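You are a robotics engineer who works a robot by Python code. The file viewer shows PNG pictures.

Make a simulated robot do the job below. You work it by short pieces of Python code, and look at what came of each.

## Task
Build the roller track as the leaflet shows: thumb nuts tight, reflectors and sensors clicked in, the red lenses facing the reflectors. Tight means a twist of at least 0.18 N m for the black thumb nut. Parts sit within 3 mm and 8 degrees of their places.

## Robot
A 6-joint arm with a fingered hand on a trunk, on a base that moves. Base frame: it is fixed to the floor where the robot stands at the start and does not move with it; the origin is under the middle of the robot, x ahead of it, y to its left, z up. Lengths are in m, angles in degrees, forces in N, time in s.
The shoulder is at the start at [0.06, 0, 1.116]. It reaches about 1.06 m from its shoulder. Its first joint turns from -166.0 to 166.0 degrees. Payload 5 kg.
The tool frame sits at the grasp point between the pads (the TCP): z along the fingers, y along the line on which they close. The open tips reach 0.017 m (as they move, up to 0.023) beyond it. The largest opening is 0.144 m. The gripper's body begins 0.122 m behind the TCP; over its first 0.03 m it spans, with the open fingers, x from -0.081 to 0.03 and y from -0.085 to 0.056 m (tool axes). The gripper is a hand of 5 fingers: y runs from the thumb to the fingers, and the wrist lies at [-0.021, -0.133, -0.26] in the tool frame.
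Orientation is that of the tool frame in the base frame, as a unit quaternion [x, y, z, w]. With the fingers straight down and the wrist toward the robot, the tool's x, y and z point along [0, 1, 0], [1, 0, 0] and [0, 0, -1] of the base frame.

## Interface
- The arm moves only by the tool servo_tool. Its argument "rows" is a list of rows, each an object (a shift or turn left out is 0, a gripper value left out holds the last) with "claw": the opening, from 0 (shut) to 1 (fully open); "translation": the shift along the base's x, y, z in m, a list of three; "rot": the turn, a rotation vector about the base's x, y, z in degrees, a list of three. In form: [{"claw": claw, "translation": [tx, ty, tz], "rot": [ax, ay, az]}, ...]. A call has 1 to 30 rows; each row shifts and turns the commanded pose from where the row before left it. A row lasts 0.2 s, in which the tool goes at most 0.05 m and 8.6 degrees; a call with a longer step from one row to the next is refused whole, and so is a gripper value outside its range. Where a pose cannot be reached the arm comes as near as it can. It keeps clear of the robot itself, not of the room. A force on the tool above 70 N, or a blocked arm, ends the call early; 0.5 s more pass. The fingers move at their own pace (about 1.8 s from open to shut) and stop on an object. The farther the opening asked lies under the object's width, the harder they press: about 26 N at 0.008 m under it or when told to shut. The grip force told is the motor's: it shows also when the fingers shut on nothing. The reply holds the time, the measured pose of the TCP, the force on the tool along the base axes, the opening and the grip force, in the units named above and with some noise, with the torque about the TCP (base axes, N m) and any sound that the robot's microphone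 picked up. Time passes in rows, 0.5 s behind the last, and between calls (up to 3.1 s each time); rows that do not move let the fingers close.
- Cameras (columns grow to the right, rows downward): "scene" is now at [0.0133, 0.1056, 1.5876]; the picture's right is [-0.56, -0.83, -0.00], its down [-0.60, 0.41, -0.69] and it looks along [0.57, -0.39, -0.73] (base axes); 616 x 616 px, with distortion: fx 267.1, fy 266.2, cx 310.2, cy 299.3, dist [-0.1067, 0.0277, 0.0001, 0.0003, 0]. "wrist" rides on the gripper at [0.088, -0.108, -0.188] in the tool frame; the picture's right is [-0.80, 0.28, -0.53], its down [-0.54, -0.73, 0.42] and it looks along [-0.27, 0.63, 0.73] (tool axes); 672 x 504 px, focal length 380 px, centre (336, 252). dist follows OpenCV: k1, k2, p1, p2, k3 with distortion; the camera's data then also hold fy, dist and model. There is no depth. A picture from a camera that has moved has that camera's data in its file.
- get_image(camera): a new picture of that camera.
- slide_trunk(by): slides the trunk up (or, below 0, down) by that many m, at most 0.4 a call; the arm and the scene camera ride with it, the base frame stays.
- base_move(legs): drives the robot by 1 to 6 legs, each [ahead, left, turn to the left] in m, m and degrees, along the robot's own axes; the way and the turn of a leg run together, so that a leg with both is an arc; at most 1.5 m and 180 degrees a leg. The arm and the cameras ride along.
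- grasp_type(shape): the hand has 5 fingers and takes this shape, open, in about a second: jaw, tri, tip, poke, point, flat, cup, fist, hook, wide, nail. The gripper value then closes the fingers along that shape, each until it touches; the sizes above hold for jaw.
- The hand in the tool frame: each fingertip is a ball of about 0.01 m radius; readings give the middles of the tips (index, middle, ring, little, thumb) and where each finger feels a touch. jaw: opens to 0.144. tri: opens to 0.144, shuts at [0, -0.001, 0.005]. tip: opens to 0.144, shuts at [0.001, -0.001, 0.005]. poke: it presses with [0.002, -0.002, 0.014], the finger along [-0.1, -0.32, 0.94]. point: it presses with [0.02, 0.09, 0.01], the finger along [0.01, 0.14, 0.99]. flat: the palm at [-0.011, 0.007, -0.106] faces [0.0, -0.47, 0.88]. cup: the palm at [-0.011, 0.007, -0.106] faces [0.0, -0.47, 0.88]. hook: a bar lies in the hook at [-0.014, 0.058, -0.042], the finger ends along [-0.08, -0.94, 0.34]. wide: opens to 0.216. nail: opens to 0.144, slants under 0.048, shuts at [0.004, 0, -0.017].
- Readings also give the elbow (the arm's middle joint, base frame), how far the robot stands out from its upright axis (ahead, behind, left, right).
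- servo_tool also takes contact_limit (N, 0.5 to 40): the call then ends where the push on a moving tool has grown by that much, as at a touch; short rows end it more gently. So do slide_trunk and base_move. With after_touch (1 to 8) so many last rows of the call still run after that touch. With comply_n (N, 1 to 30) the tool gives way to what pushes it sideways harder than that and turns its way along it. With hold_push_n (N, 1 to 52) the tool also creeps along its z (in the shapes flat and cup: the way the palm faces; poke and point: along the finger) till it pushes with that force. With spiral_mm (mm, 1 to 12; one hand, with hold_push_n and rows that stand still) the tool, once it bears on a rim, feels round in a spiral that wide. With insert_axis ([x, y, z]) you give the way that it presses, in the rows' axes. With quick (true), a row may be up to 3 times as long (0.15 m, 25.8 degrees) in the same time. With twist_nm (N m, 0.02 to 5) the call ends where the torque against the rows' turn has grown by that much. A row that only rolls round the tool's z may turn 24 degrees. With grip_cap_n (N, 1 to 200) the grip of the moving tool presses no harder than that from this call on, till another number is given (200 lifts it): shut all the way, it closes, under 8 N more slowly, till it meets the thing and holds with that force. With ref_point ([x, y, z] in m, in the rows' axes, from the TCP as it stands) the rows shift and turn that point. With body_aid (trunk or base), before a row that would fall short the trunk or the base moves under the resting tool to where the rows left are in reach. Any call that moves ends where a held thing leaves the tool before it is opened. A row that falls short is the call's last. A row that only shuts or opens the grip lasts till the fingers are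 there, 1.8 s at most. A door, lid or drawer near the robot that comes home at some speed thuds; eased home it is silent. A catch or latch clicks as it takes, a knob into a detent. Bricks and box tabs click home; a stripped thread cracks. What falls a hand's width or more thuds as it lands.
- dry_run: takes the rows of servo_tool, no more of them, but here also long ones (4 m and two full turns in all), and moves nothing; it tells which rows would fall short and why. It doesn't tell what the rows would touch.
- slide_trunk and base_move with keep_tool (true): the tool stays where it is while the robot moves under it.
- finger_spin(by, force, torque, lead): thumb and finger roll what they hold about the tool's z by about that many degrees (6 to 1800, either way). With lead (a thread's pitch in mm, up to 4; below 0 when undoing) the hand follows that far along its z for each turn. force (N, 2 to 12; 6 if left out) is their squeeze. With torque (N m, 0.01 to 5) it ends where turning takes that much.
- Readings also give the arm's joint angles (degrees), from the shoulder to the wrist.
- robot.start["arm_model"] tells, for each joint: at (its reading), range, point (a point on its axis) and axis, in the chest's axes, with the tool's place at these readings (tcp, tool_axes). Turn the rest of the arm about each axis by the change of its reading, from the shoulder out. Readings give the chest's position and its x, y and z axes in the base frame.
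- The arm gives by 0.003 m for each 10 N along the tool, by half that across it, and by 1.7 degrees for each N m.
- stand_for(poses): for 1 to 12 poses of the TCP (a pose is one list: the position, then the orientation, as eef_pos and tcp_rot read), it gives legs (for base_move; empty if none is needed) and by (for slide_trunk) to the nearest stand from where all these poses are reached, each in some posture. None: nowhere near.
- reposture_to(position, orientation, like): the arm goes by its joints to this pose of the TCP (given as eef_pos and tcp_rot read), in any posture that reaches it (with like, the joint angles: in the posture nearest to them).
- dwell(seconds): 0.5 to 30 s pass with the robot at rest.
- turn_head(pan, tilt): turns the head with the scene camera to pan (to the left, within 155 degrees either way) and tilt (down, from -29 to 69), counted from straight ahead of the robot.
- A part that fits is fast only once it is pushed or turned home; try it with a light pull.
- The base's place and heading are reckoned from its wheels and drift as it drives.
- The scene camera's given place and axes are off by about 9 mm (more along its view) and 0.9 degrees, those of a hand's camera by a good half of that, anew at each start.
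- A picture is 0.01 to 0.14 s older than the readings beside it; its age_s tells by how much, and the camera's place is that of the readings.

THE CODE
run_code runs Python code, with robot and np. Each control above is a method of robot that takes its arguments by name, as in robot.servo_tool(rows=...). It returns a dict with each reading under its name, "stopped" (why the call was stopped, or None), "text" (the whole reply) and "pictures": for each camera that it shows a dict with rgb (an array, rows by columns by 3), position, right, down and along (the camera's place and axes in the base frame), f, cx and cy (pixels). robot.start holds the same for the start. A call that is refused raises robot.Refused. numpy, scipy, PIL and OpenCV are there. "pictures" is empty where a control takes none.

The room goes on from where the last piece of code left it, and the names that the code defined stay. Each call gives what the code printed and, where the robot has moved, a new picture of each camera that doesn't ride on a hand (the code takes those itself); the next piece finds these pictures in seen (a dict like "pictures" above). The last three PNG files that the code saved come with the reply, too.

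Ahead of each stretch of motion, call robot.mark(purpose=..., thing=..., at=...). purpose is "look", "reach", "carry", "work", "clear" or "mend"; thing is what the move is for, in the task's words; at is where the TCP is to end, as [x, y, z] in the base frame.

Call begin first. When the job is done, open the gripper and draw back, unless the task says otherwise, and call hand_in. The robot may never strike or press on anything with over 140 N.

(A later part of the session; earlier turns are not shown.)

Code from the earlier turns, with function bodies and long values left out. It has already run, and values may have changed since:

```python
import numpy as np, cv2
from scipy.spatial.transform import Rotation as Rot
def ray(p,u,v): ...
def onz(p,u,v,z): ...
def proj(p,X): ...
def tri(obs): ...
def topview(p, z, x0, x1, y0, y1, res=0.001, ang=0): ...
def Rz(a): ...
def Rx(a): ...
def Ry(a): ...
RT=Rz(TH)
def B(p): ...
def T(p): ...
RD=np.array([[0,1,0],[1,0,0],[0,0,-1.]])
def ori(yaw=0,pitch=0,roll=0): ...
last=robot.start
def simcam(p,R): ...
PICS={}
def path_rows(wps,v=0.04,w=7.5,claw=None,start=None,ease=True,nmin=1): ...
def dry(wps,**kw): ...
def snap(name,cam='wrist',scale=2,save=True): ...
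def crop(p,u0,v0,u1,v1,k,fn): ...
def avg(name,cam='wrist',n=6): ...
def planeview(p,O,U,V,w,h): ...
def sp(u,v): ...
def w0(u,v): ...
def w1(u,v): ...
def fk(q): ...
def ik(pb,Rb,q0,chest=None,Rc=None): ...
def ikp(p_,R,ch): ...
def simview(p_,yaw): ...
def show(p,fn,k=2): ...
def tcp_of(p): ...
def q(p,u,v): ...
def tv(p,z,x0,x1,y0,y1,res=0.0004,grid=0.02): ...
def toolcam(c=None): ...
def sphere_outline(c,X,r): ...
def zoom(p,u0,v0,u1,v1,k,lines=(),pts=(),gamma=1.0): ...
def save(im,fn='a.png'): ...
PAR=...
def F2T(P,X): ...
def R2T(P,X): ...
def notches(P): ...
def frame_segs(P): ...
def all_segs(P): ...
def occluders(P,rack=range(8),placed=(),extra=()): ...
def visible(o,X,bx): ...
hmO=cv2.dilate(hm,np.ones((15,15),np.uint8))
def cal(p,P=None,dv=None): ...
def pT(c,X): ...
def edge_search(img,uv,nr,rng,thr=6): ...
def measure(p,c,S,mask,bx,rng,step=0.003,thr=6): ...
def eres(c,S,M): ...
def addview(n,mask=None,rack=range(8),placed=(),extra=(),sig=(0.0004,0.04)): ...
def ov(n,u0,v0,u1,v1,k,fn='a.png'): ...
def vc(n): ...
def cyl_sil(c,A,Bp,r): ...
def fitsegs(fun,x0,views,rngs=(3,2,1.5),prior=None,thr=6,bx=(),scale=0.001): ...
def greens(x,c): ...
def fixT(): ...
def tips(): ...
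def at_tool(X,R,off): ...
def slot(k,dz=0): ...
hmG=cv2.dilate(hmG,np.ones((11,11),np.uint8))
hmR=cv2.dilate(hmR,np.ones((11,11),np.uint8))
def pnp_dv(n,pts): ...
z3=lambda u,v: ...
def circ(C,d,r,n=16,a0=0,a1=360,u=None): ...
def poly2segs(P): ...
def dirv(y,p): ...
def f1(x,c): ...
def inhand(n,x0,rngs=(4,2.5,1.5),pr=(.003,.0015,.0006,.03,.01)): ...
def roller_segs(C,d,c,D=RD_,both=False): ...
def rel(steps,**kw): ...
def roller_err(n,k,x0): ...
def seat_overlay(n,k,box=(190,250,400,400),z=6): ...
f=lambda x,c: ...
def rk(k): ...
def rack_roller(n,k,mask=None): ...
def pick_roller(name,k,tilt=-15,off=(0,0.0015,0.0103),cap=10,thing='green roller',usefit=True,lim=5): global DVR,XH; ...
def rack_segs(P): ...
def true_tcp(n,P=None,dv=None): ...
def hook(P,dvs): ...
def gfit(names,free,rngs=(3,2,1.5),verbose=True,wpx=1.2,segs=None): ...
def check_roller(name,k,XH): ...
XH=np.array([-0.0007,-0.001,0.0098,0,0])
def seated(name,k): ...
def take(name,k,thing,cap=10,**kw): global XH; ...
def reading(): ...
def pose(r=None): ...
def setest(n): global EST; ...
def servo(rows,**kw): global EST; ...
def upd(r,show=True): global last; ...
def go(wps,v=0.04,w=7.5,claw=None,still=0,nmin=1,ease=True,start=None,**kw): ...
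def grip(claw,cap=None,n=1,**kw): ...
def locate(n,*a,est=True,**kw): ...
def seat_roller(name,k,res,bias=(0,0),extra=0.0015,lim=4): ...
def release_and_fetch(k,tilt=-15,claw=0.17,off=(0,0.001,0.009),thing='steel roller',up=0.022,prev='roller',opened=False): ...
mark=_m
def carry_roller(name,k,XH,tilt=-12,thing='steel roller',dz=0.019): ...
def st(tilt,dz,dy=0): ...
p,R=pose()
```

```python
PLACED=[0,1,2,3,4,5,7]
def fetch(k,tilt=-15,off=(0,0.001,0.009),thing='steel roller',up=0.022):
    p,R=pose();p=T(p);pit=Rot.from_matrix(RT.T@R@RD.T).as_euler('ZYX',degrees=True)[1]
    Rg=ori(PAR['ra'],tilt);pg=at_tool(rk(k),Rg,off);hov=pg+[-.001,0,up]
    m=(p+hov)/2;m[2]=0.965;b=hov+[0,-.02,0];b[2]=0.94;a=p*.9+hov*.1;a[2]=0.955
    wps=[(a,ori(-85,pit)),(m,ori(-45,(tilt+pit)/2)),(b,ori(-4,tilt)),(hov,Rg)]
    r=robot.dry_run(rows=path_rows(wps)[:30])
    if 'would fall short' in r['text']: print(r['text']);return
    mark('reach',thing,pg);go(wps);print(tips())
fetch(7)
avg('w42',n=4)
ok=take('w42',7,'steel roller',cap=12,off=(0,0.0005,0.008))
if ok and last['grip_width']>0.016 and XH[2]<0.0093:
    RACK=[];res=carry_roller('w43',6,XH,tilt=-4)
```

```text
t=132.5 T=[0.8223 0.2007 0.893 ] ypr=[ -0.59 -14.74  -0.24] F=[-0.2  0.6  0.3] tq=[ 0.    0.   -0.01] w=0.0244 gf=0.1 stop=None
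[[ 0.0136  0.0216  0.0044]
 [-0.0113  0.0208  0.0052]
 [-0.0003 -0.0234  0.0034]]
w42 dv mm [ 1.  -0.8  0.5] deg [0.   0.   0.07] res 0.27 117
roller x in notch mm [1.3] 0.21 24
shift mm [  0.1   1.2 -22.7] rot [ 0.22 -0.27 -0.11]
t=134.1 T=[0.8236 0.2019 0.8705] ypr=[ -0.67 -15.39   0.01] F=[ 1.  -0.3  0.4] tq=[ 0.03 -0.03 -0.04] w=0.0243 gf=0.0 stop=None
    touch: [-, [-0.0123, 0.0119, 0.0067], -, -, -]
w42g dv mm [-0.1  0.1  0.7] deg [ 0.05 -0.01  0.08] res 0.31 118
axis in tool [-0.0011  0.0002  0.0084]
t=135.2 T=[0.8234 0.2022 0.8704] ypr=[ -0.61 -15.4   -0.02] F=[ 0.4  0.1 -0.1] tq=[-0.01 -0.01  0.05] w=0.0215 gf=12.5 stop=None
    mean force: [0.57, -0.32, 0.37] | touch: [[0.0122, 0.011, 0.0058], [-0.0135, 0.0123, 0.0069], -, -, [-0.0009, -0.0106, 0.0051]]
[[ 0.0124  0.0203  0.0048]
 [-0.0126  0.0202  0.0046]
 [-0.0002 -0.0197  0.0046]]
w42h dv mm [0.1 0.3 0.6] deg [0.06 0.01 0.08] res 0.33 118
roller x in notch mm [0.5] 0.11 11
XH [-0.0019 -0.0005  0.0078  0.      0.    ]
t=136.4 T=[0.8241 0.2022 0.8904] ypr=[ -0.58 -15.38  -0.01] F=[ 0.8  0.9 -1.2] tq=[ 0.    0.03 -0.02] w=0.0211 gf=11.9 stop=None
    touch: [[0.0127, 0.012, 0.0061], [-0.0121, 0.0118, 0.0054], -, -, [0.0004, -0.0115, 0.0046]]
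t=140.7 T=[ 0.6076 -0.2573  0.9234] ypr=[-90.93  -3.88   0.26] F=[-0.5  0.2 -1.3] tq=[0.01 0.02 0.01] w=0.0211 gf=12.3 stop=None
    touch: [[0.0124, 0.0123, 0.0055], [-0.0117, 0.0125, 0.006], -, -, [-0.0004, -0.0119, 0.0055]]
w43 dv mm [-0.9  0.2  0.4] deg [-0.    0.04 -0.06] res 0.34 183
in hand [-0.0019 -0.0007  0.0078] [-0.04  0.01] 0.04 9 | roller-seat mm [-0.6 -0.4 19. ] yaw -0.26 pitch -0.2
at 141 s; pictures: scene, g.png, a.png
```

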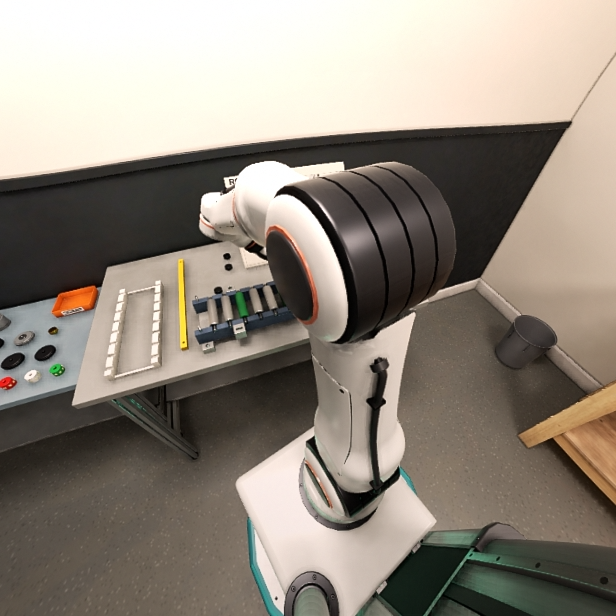

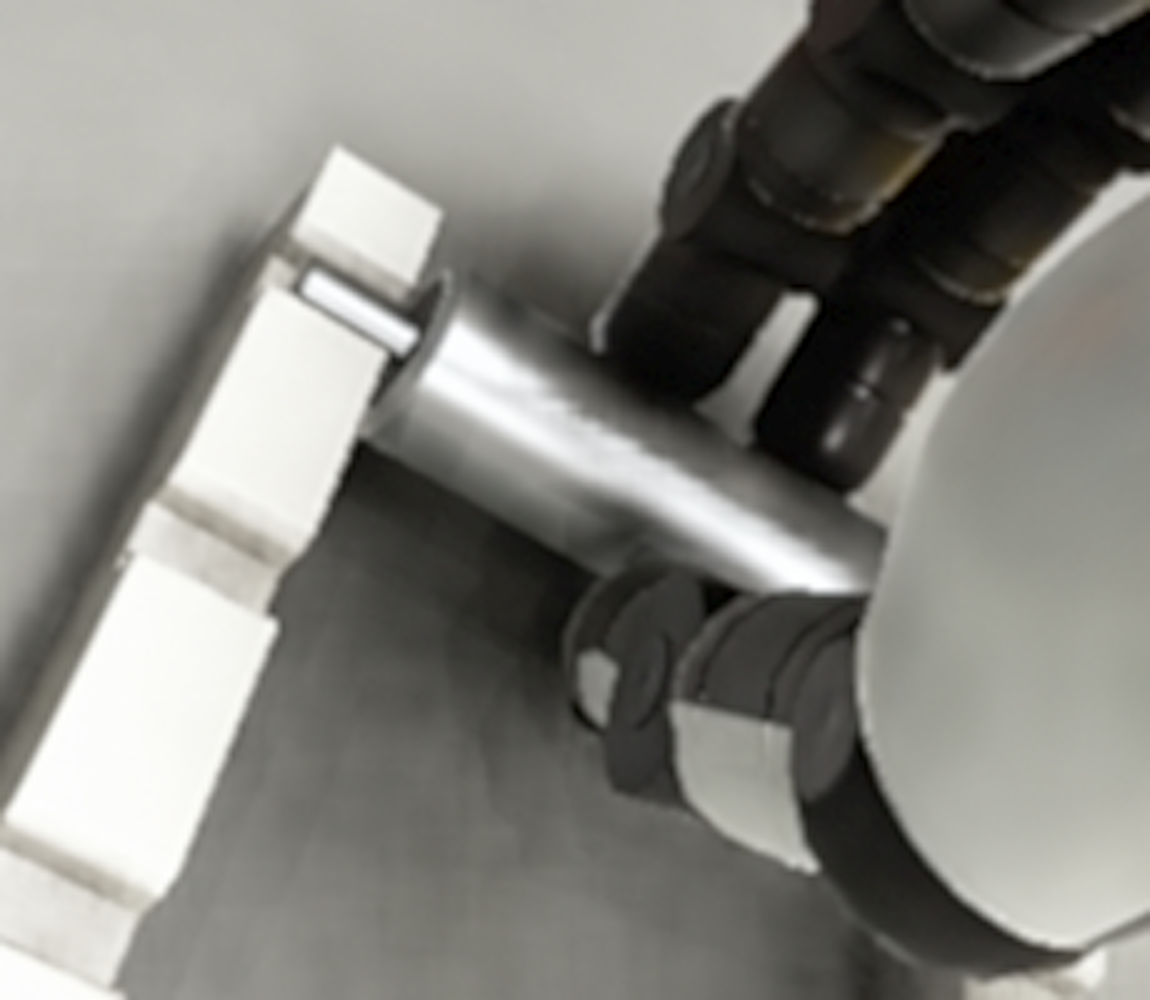

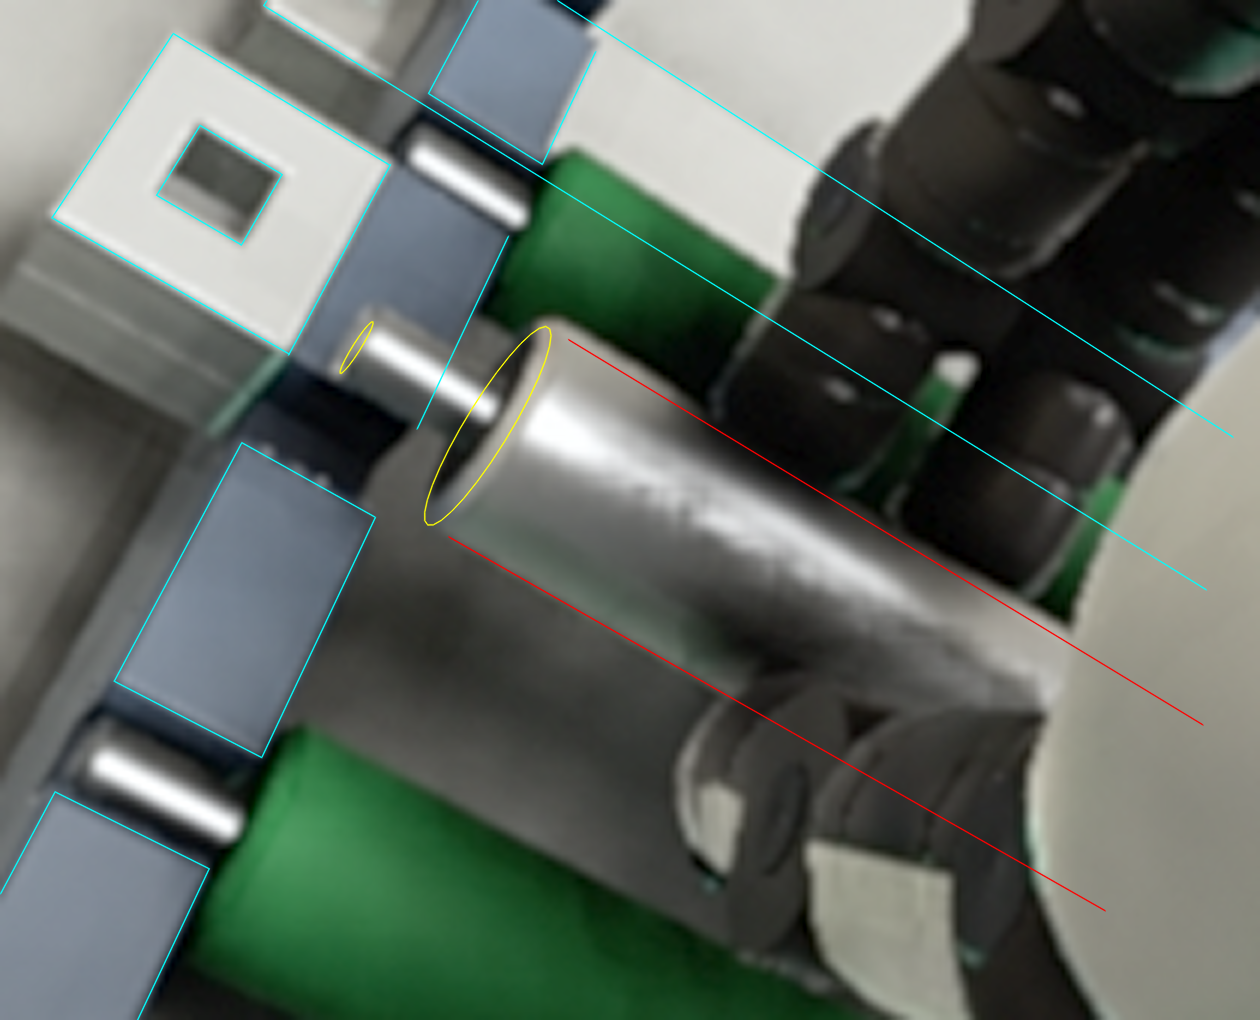

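```python
x=seat_roller('w44',6,res,bias=(-0.0002,0.0003),extra=-0.0065,lim=2.5)
```

```text
t=142.5 T=[ 0.6078 -0.2552  0.9137] ypr=[-90.98  -3.76   0.21] F=[ 0.8 -1.  -0.4] tq=[ 0.04 -0.01 -0.07] w=0.0221 gf=12.4 stop=stopped in row 5: the force on the tool changed by as much as was asked; the commanded pose now lies on the row's line, as far along as the tool got
    touch: [[0.0123, 0.0121, 0.0058], [-0.0117, 0.0129, 0.006], -, -, [0.0001, -0.0132, 0.0043]]
w44 dv mm [-0.4 -0.2 -0.1] deg [-0.02  0.01 -0.06] res 0.34 182
seat dy,dz mm [ 0.  -0.2] yaw,pitch [ 0.  -0.5] 0.21 5 seat in tool [-0.0021 -0.0001  0.0165]
at 143 s; pictures: scene, a.png
```

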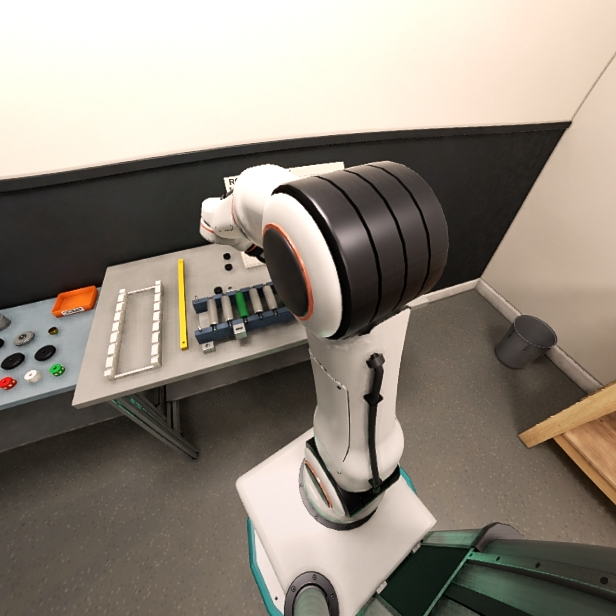

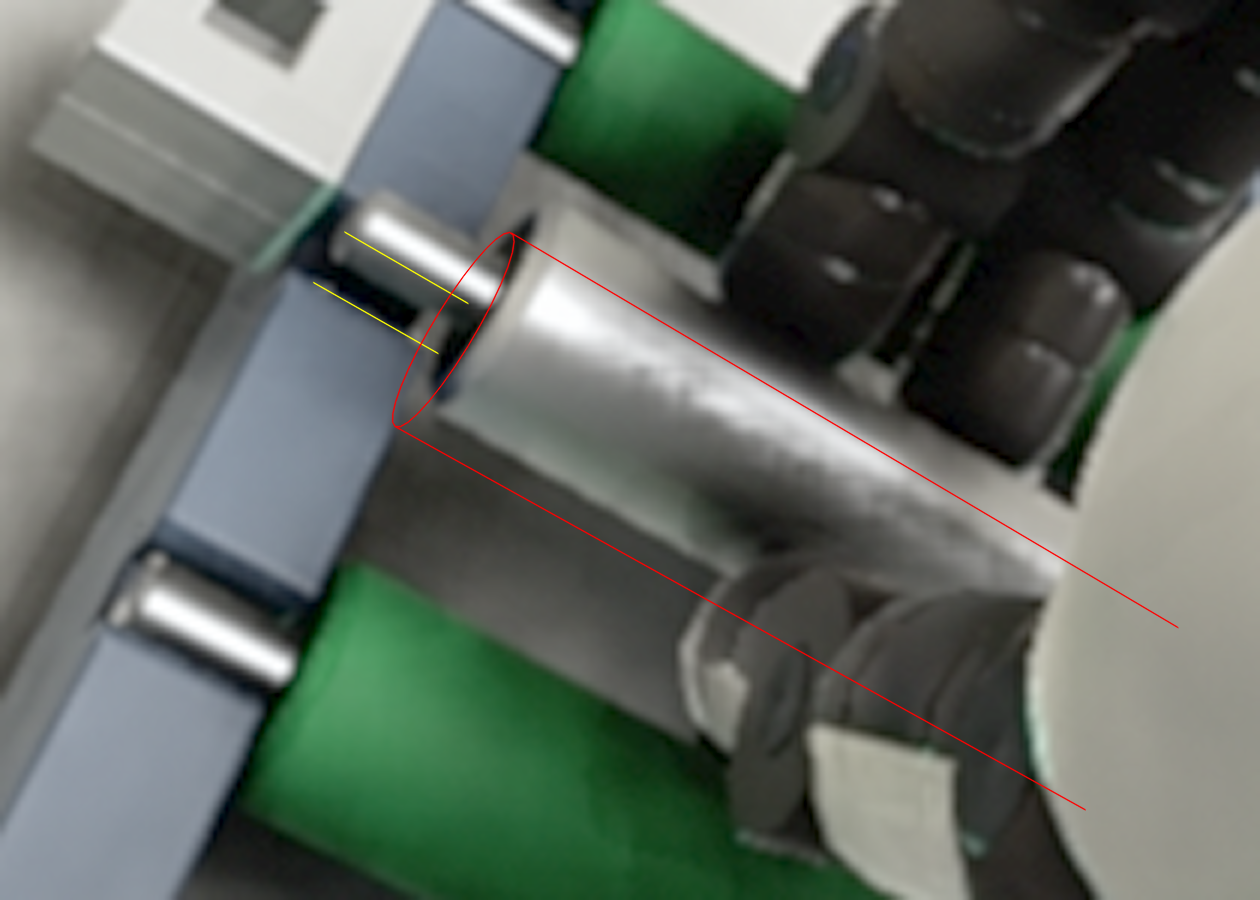

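```python
rel([(np.array([0,-0.001,-0.0013]),None)],v=0.002,ease=False)
grip(0.175)
p,R=pose();mark('clear','steel roller',T(p)+[0,0,.025])
rel([(np.array([0,0.0,0.005]),None),(np.array([0,0.0,0.028]),None)],v=0.008)
x=seated('w45',6)
show(PICS['w45'],'b.png')
```

```text
t=143.0 T=[ 0.6084 -0.2587  0.9135] ypr=[-90.97  -3.8    0.12] F=[0.2 0.3 1.7] tq=[-0.07 -0.01  0.  ] w=0.0222 gf=12.2 stop=None
    touch: [[0.0125, 0.0125, 0.0063], [-0.0119, 0.0183, 0.0068], -, -, [-0.0016, -0.012, 0.0047]]
t=143.7 T=[ 0.6082 -0.2588  0.9134] ypr=[-90.99  -3.86   0.11] F=[-0.5  0.1  2.4] tq=[ 0.03 -0.    0.02] w=0.0244 gf=0.0 stop=None
    mean force: [0.16, -0.91, 1.32] | touch: [-, [-0.0119, 0.0343, 0.0085], -, -, [0.004, -0.0318, 0.0073]]
t=145.2 T=[ 0.6073 -0.2575  0.9392] ypr=[-90.9   -3.79   0.14] F=[-0.5 -0.2  0.2] tq=[-0.02 -0.    0.02] w=0.025 gf=0.0 stop=None
w45 dv mm [-0.2  0.8  0.6] deg [ 0.   -0.   -0.07] res 0.36 194
seat dy,dz mm [ 0.7 -1. ] yaw,pitch [0.1 0.1] 0.36 26 seat in tool [-0.0019 -0.003   0.0426]
at 145 s; pictures: scene, a.png, b.png
```

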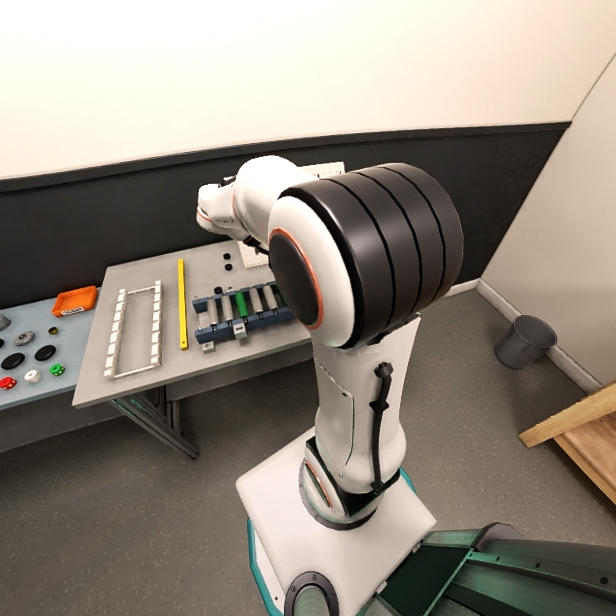

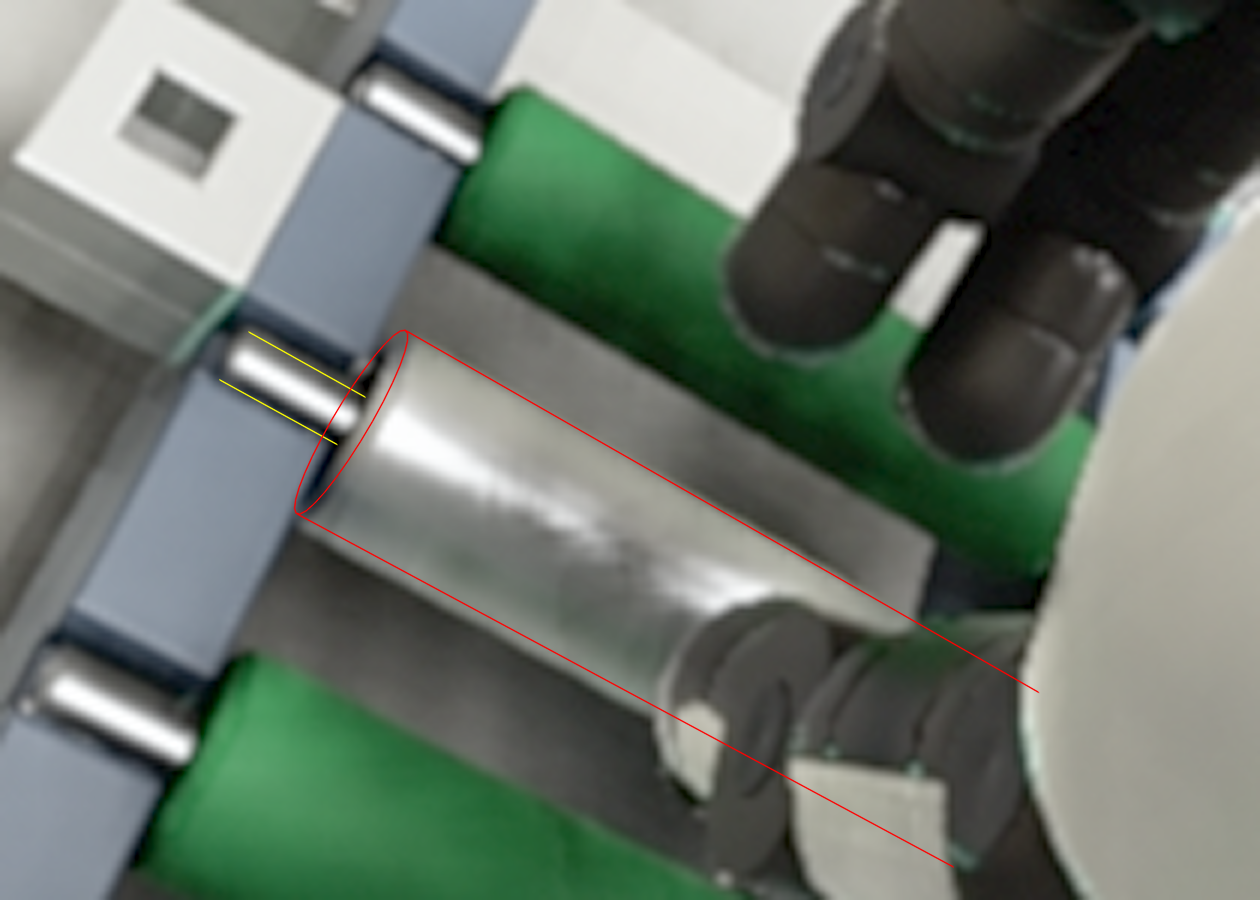

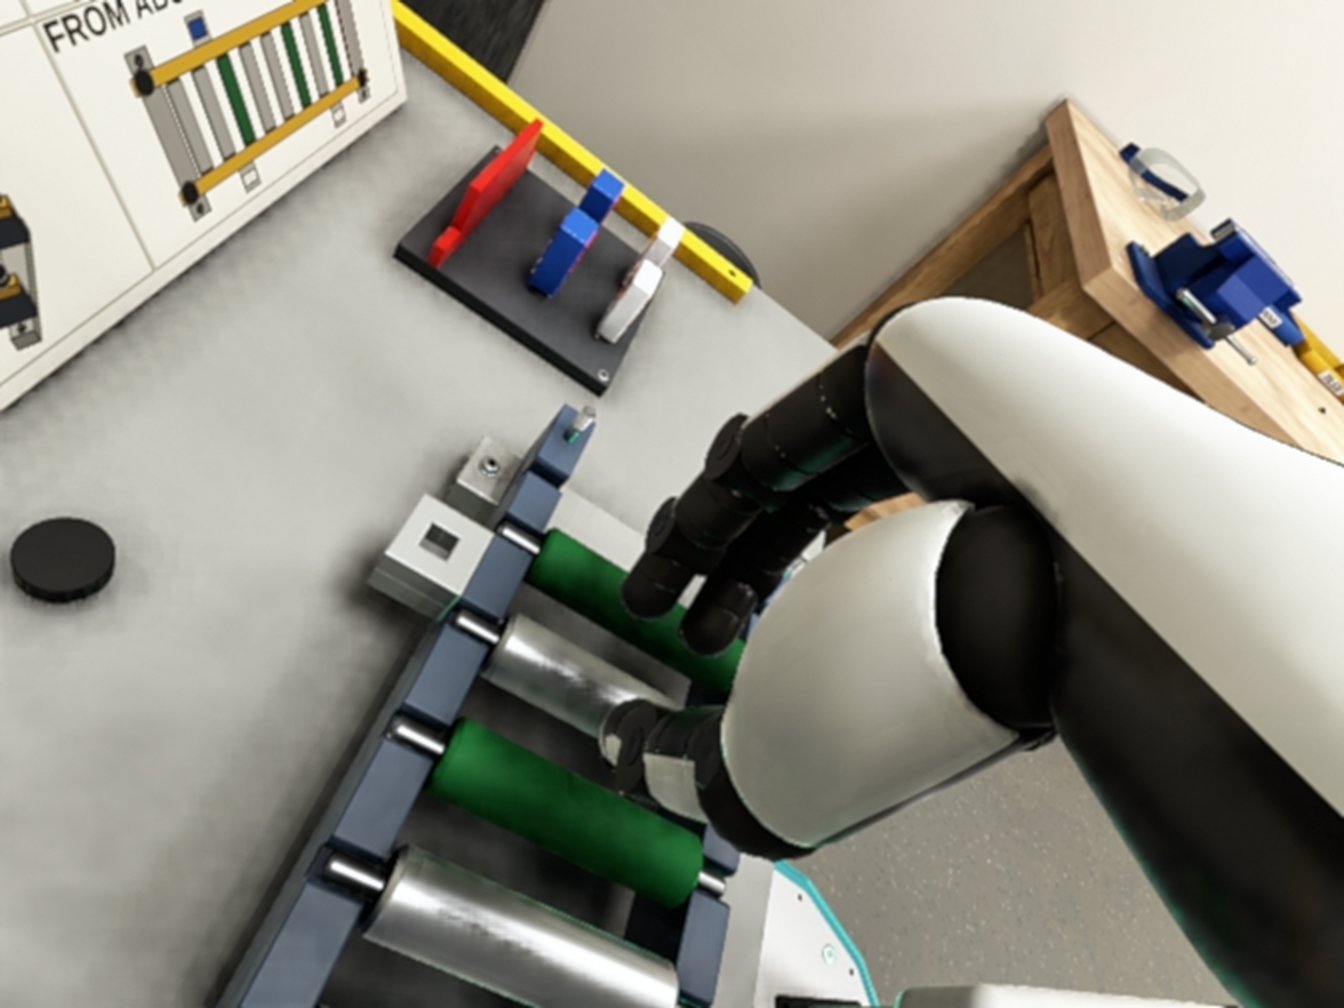

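```python
PLACED=list(range(8))
locate('w2',hmO,np.zeros(6),rack=[],placed=[],search=0,sig=(0.001,0.08),est=False)
save(zoom(PICS['w45'],190,45,390,205,7,gamma=.8),'a.png')
save(zoom(PICS['w23'],190,60,420,260,6,gamma=.8),'b.png')
save(zoom(PICS['w2'],145,310,325,490,7,gamma=.8),'c.png')
```

```text
w2 dv mm [-1.5 -0.4  1.3] deg [-0.01  0.06 -0.  ] res 0.42 82
at 145 s; pictures: a.png, b.png, c.png
```

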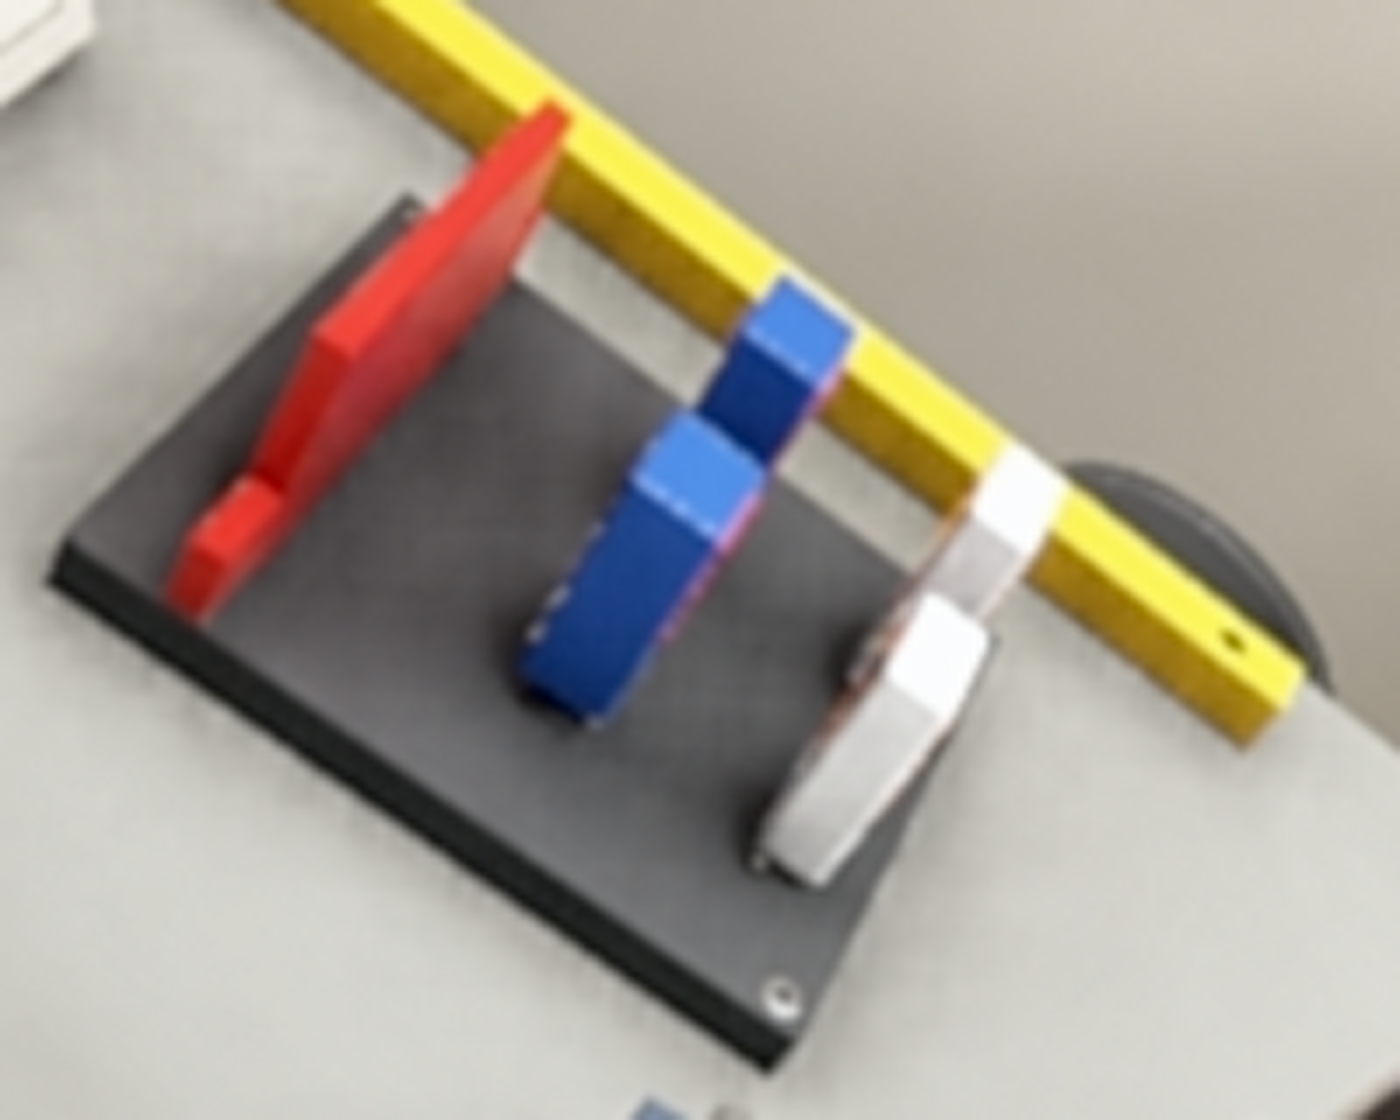

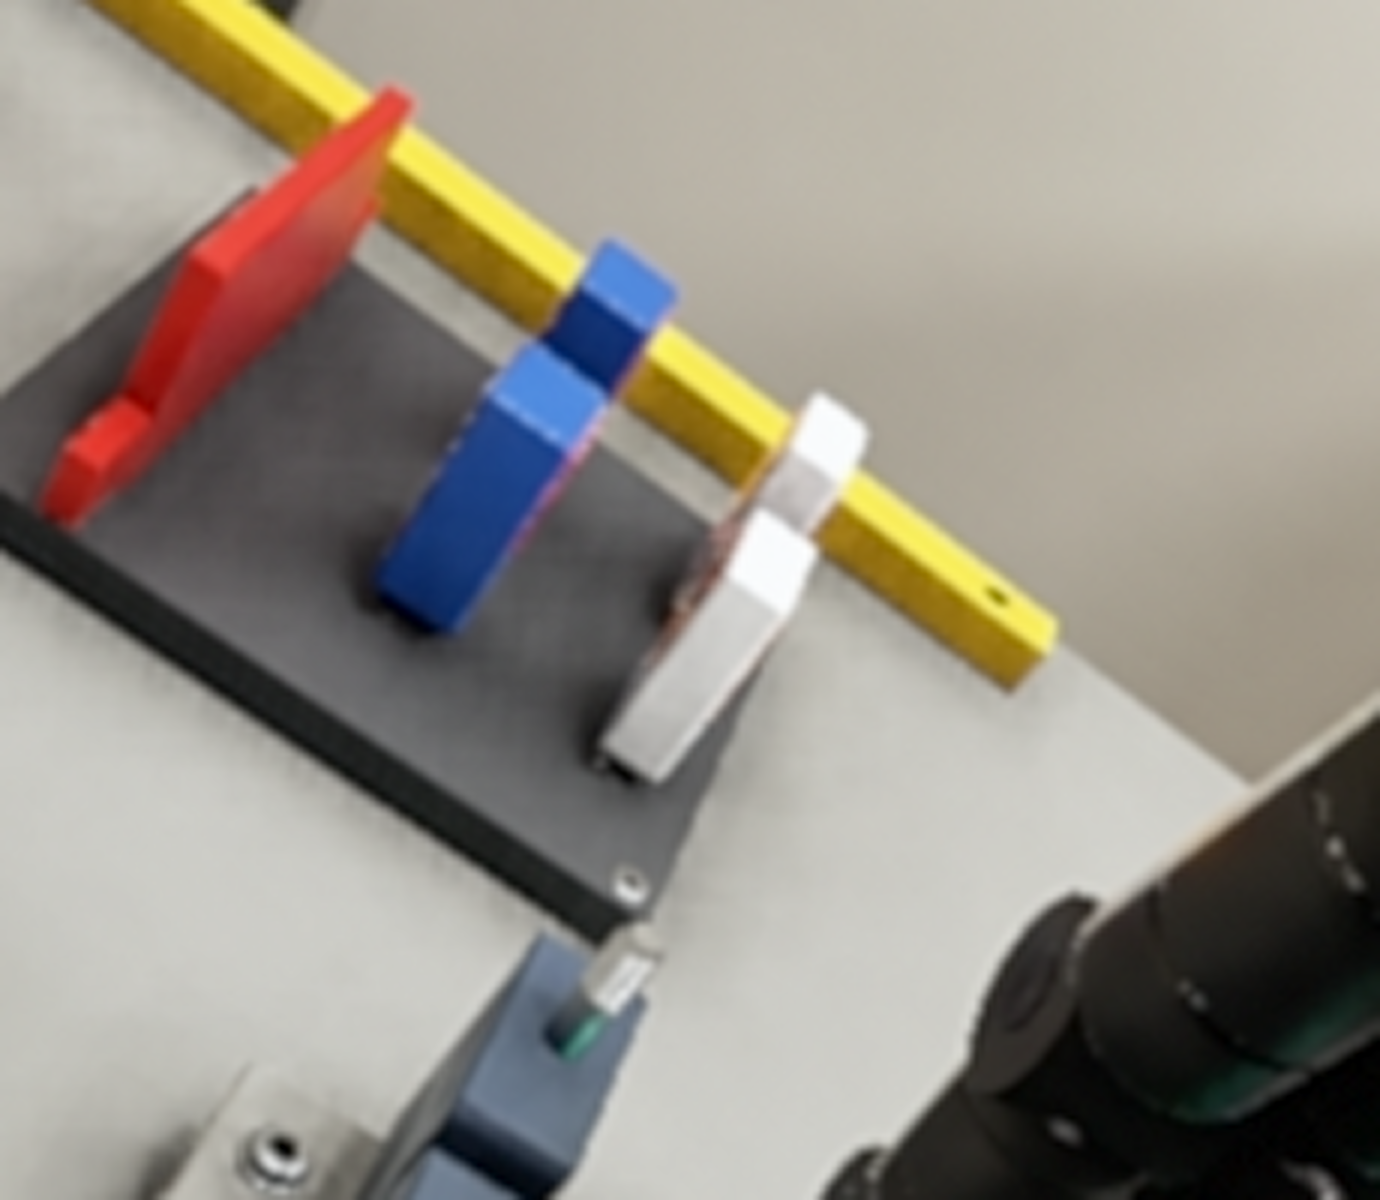

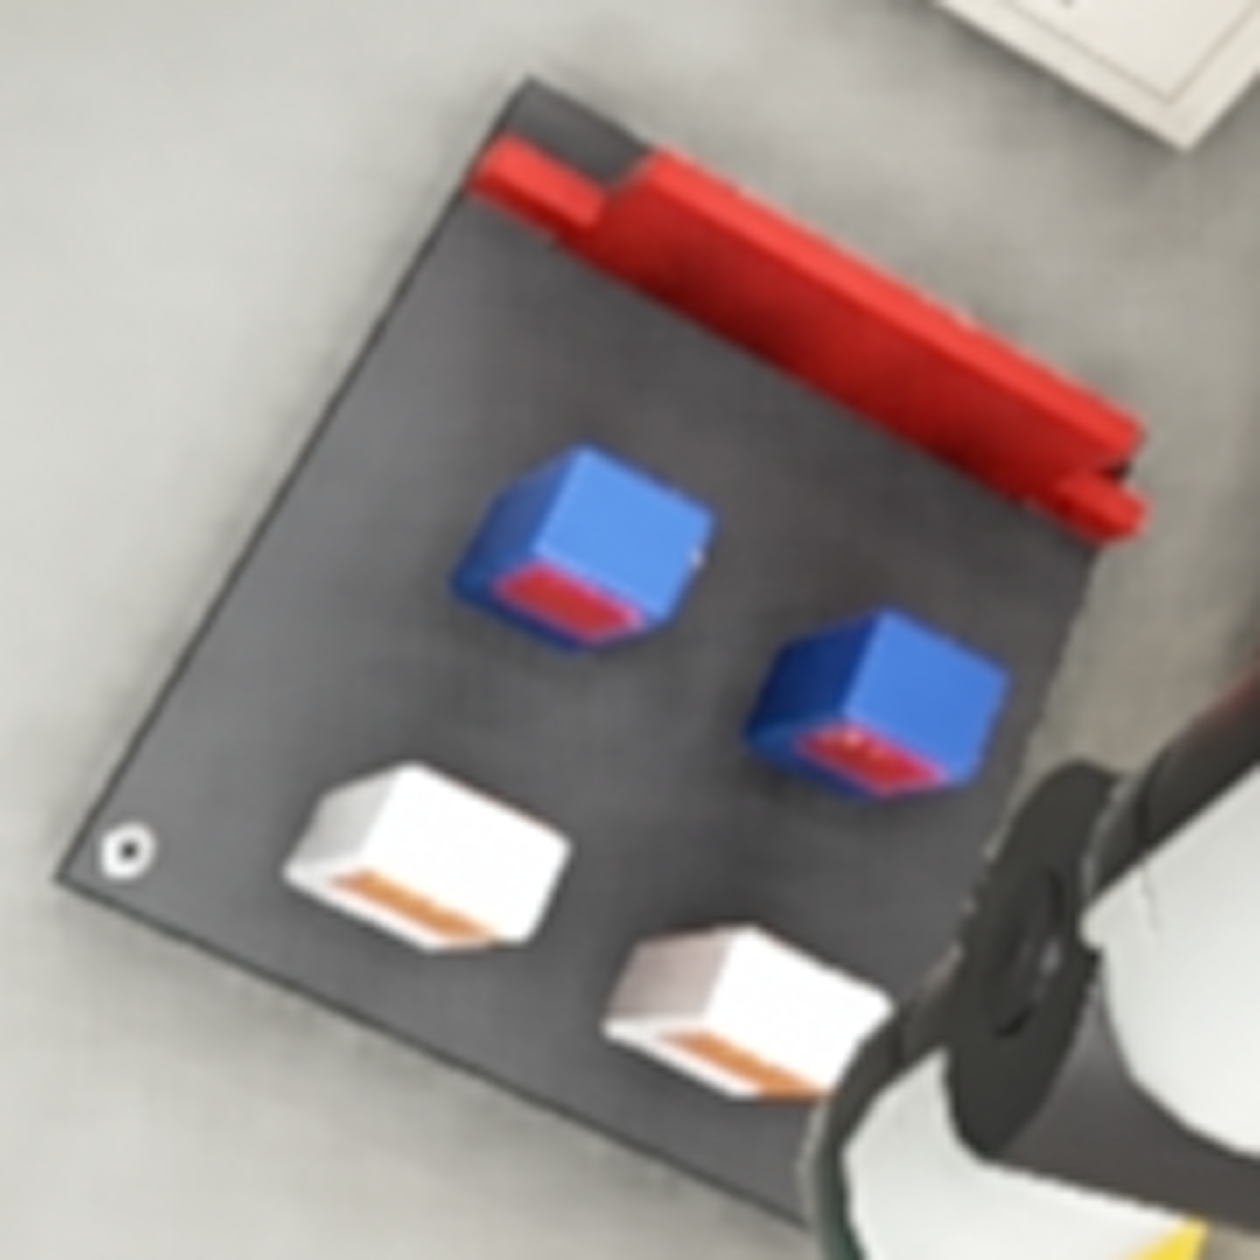

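```python
def zz(n,u0,v0,k): return lambda u,v:(vc(n),(u+.5)/k+u0-.5,(v+.5)/k+v0-.5)
A_=zz('w45',190,45,7);B_=zz('w23',190,60,6);C_=zz('w2',145,310,7)
def tr(name,*o): X,e=tri(o);print(name,T(X),[float(x) for x in e]);return T(X)
tr('stop top back-left',A_(315,335),B_(188,255),C_(658,148))
tr('stop top front-left',A_(348,358),B_(219,278),C_(645,178))
tr('stop top back-right',A_(552,96),B_(393,82),C_(1146,425))
tr('stop top front-right',A_(574,117),B_(415,103),C_(1128,452))
tr('tab top back-left',A_(185,545),B_(63,446),C_(503,134))
tr('tab top front-left',A_(218,568),B_(98,470),C_(486,160))
tr('tab bottom front-left',A_(200,626),B_(75,530),C_(463,190))
tr('tab root front',A_(285,500),B_(155,418),C_(590,220))
tr('tray BL',A_(70,543),C_(530,76));tr('tray FL',A_(793,1037),C_(58,878));tr('tray FL bottom',A_(768,1075),B_(615,950))
tr('s1 top BL',A_(630,477),B_(490,397),C_(584,442));tr('s1 top FL',A_(715,543),B_(563,455),C_(535,556));tr('s1 top BR',A_(685,408),B_(536,340),C_(717,512));tr('s1 bot FL',A_(604,722),B_(452,635),C_(448,587))
tr('s2 top BL',A_(740,335),B_(575,280),C_(884,606));tr('s2 top FL',A_(813,390),B_(643,337),C_(842,718));tr('s2 top BR',A_(785,274),B_(610,236),C_(1010,675))
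tr('r1 top BL',A_(883,680),B_(729,575),C_(412,761));tr('r1 top FL',A_(943,724),B_(783,617),C_(378,845));tr('r1 top BR',A_(928,590),B_(765,507),C_(572,845));tr('r1 bot FL',A_(820,888),B_(657,785),C_(284,877))
tr('r2 top BL',A_(970,512),B_(789,447),C_(742,922));tr('r2 top BR',A_(1012,443),B_(820,390),C_(893,1003))
tr('bar2 hole',A_(1233,638),B_(996,595),(vc('w3'),927/2-.25,961/2-.25),(vc('w12'),733/2-.25,232/2-.25))
tr('bar2 bottom corner',A_(1245,750),B_(1013,692),(vc('w3'),899/2-.25,986/2-.25))
print(T(onz(vc('w2'),756/2-.25,539/2-.25,0.858)))
```

```text
stop top back-left [ 0.7555 -0.4639  0.8927] [0.4, 0.6, 0.4]
stop top front-left [ 0.7505 -0.4643  0.8924] [0.3, 0.5, 0.3]
stop top back-right [ 0.7542 -0.5534  0.8931] [0.7, 0.6, 0.1]
stop top front-right [ 0.7493 -0.5522  0.8931] [0.5, 0.6, 0.3]
tab top back-left [ 0.7564 -0.4463  0.8638] [1.0, 0.9, 0.1]
tab top front-left [ 0.751  -0.4459  0.8642] [1.0, 0.8, 0.5]
tab bottom front-left [ 0.75   -0.4467  0.8521] [0.7, 0.6, 0.1]
tab root front [ 0.75   -0.4644  0.8657] [0.6, 0.4, 0.4]
tray BL [ 0.7714 -0.4472  0.8503] [0.9, 0.9]
tray FL [ 0.6445 -0.4454  0.8506] [1.1, 1.1]
tray FL bottom [ 0.6473 -0.4338  0.8522] [0.5, 0.5]
s1 top BL [ 0.7104 -0.4725  0.8985] [0.4, 0.5, 0.3]
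s1 top FL [ 0.6957 -0.4741  0.8967] [0.2, 0.6, 0.7]
s1 top BR [ 0.7097 -0.4936  0.8999] [0.6, 0.6, 0.4]
s1 bot FL [ 0.6952 -0.4724  0.8589] [0.2, 0.1, 0.1]
s2 top BL [ 0.7097 -0.5224  0.8982] [0.9, 0.8, 0.2]
s2 top FL [ 0.6951 -0.5238  0.8969] [0.6, 0.7, 1.0]
s2 top BR [ 0.7093 -0.5443  0.8987] [0.8, 0.7, 0.1]
r1 top BL [ 0.6654 -0.4709  0.898 ] [1.0, 0.8, 0.6]
r1 top FL [ 0.6547 -0.4719  0.8973] [1.1, 0.7, 1.2]
r1 top BR [ 0.665  -0.4948  0.8992] [0.8, 0.7, 0.1]
r1 bot FL [ 0.6535 -0.4708  0.8581] [0.2, 0.2, 0.0]
r2 top BL [ 0.6651 -0.5207  0.8985] [0.4, 0.3, 0.2]
r2 top BR [ 0.6643 -0.5447  0.8994] [0.6, 0.6, 0.1]
bar2 hole [ 0.6002 -0.6144  0.8553] [0.2, 0.6, 0.3, 0.6]
bar2 bottom corner [ 0.5844 -0.6077  0.8415] [0.7, 0.7, 0.2]
[ 0.9664 -0.621   0.858 ]
at 145 s; pictures: none, as the robot has not moved
```

```python
def box_edges(C,R,h,o):
    """visible edges of a box (centre C, axes R, half sizes h) seen from o"""
    S=[];ol=(o-C)@R
    for ax in range(3):
        i,j=[a for a in range(3) if a!=ax]
        for si in(-1,1):
            for sj in(-1,1):
                vis=(ol[i]*si>h[i]) or (ol[j]*sj>h[j])
                a=np.zeros(3);a[i]=si*h[i];a[j]=sj*h[j];b=a.copy();a[ax]=-h[ax];b[ax]=h[ax]
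                if vis: S.append((C+R@a,C+R@b))
    return S
def stop_segs(C,R,D,c):
    # C: middle of the plate's top ; R: columns = long axis, thickness axis, up
    t,hl,tl,z1,z2,z3=D;o=T(c['position']);ol=(o-C)@R;sy=np.sign(ol[1]) or 1;sx=np.sign(ol[0]) or 1;L=[]
    for s in(-1,1): L+=[((-hl,s*t,0),(hl,s*t,0)),((s*hl,-t,0),(s*hl,t,0))]
    for s in(-1,1):
        L+=[((s*hl,sy*t,0),(s*hl,sy*t,-z1)),((s*hl,sy*t,-z1),(s*tl,sy*t,-z1)),((s*tl,sy*t,-z1),(s*tl,sy*t,-z2)),((s*hl,sy*t,-z2),(s*tl,sy*t,-z2))]
    L+=[((sx*hl,-sy*t,0),(sx*hl,-sy*t,-z1)),((sx*hl,-sy*t,-z1),(sx*tl,-sy*t,-z1)),((sx*tl,-t,-z1),(sx*tl,t,-z1)),((sx*tl,-sy*t,-z1),(sx*tl,-sy*t,-z2)),((sx*tl,-t,-z2),(sx*tl,t,-z2)),((-hl,sy*t,-z3),(hl,sy*t,-z3))]
    return np.array(L)@R.T+C
def measure(p,c,S,mask,bx,rng,step=0.003,thr=6):
    si=[];tt=[]
    for i,(a,b) in enumerate(S):
        L=np.linalg.norm(b-a);n=max(1,min(int((L-.004)/step)+1,14))
        for t in (np.linspace(.0025/L,1-.0025/L,n) if n>1 else [.5]): si.append(i);tt.append(t)
    si=np.array(si);tt=np.array(tt);X=S[si,0]+tt[:,None]*(S[si,1]-S[si,0]);D=S[si,1]-S[si,0];D/=np.linalg.norm(D,axis=1)[:,None]
    o=T(c['position']);ok=((X-o)@T(c['along'])>0.05)&visible(o,X,bx)
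    uv=pT(c,X);tg=pT(c,X+D*1e-3)-uv;tg/=np.linalg.norm(tg,axis=1)[:,None]+1e-12;nr=np.stack([-tg[:,1],tg[:,0]],1)
    H,Wd=p['rgb'].shape[:2]
    ok&=(uv[:,0]>5)&(uv[:,0]<Wd-6)&(uv[:,1]>5)&(uv[:,1]<H-6);ui=np.clip(uv.astype(int),0,[Wd-1,H-1]);ok&=mask[ui[:,1],ui[:,0]]==0
    si,tt,uv,nr=si[ok],tt[ok],uv[ok],nr[ok]
    if not len(si): return None
    m,ok,g=edge_search(p['rgb'].astype(np.float32),uv,nr,rng,thr)
    return dict(si=si[ok],t=tt[ok],m=m[ok],n=nr[ok],g=g[ok])
fs=lambda x,c:stop_segs(x[:3],Rz(90+x[3]*100),x[4:],c)
xs,e,n,Ms=fitsegs(fs,[.7525,-.5086,.893,-.007,.0028,.045,.0625,.029,.039,.042],[('w2',hmO),('w45',hmG),('w23',hmR),('w43',hmR)],rngs=(2,1.5,1.2));print(xs,e,n)
save(np.hstack([zoom(PICS['w2'],200,320,320,400,6,[pT(vc('w2'),s) for s in fs(xs,vc('w2'))]),zoom(PICS['w45'],205,55,285,135,6,[pT(vc('w45'),s) for s in fs(xs,vc('w45'))])]),'a.png')
ims=[]
for n in('w2','w3','w23','w45'):
    c=vc(n);u,v=pT(c,F2T(PAR,(.056,-.1615,0)))[0].astype(int);L=[]
    for x_ in(.048,.064): L.append(pT(c,F2T(PAR,[(x_,-.1615+.0058,0),(x_,-.1615+.0045,-.0015),(x_,-.1615+.0045,-.009),(x_,-.1615-.0045,-.009),(x_,-.1615-.0045,-.0015),(x_,-.1615-.0058,0)])))
    ims.append(zoom(PICS[n],u-25,v-25,u+25,v+25,12,L,gamma=.6))
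save(np.vstack([np.hstack(ims[:2]),np.hstack(ims[2:])]),'b.png')
```

```text
[ 0.7524 -0.5086  0.8926 -0.009   0.003   0.0442  0.0618  0.0284  0.0402  0.0429] 0.19491300636888007 384
at 145 s; pictures: a.png, b.png
```

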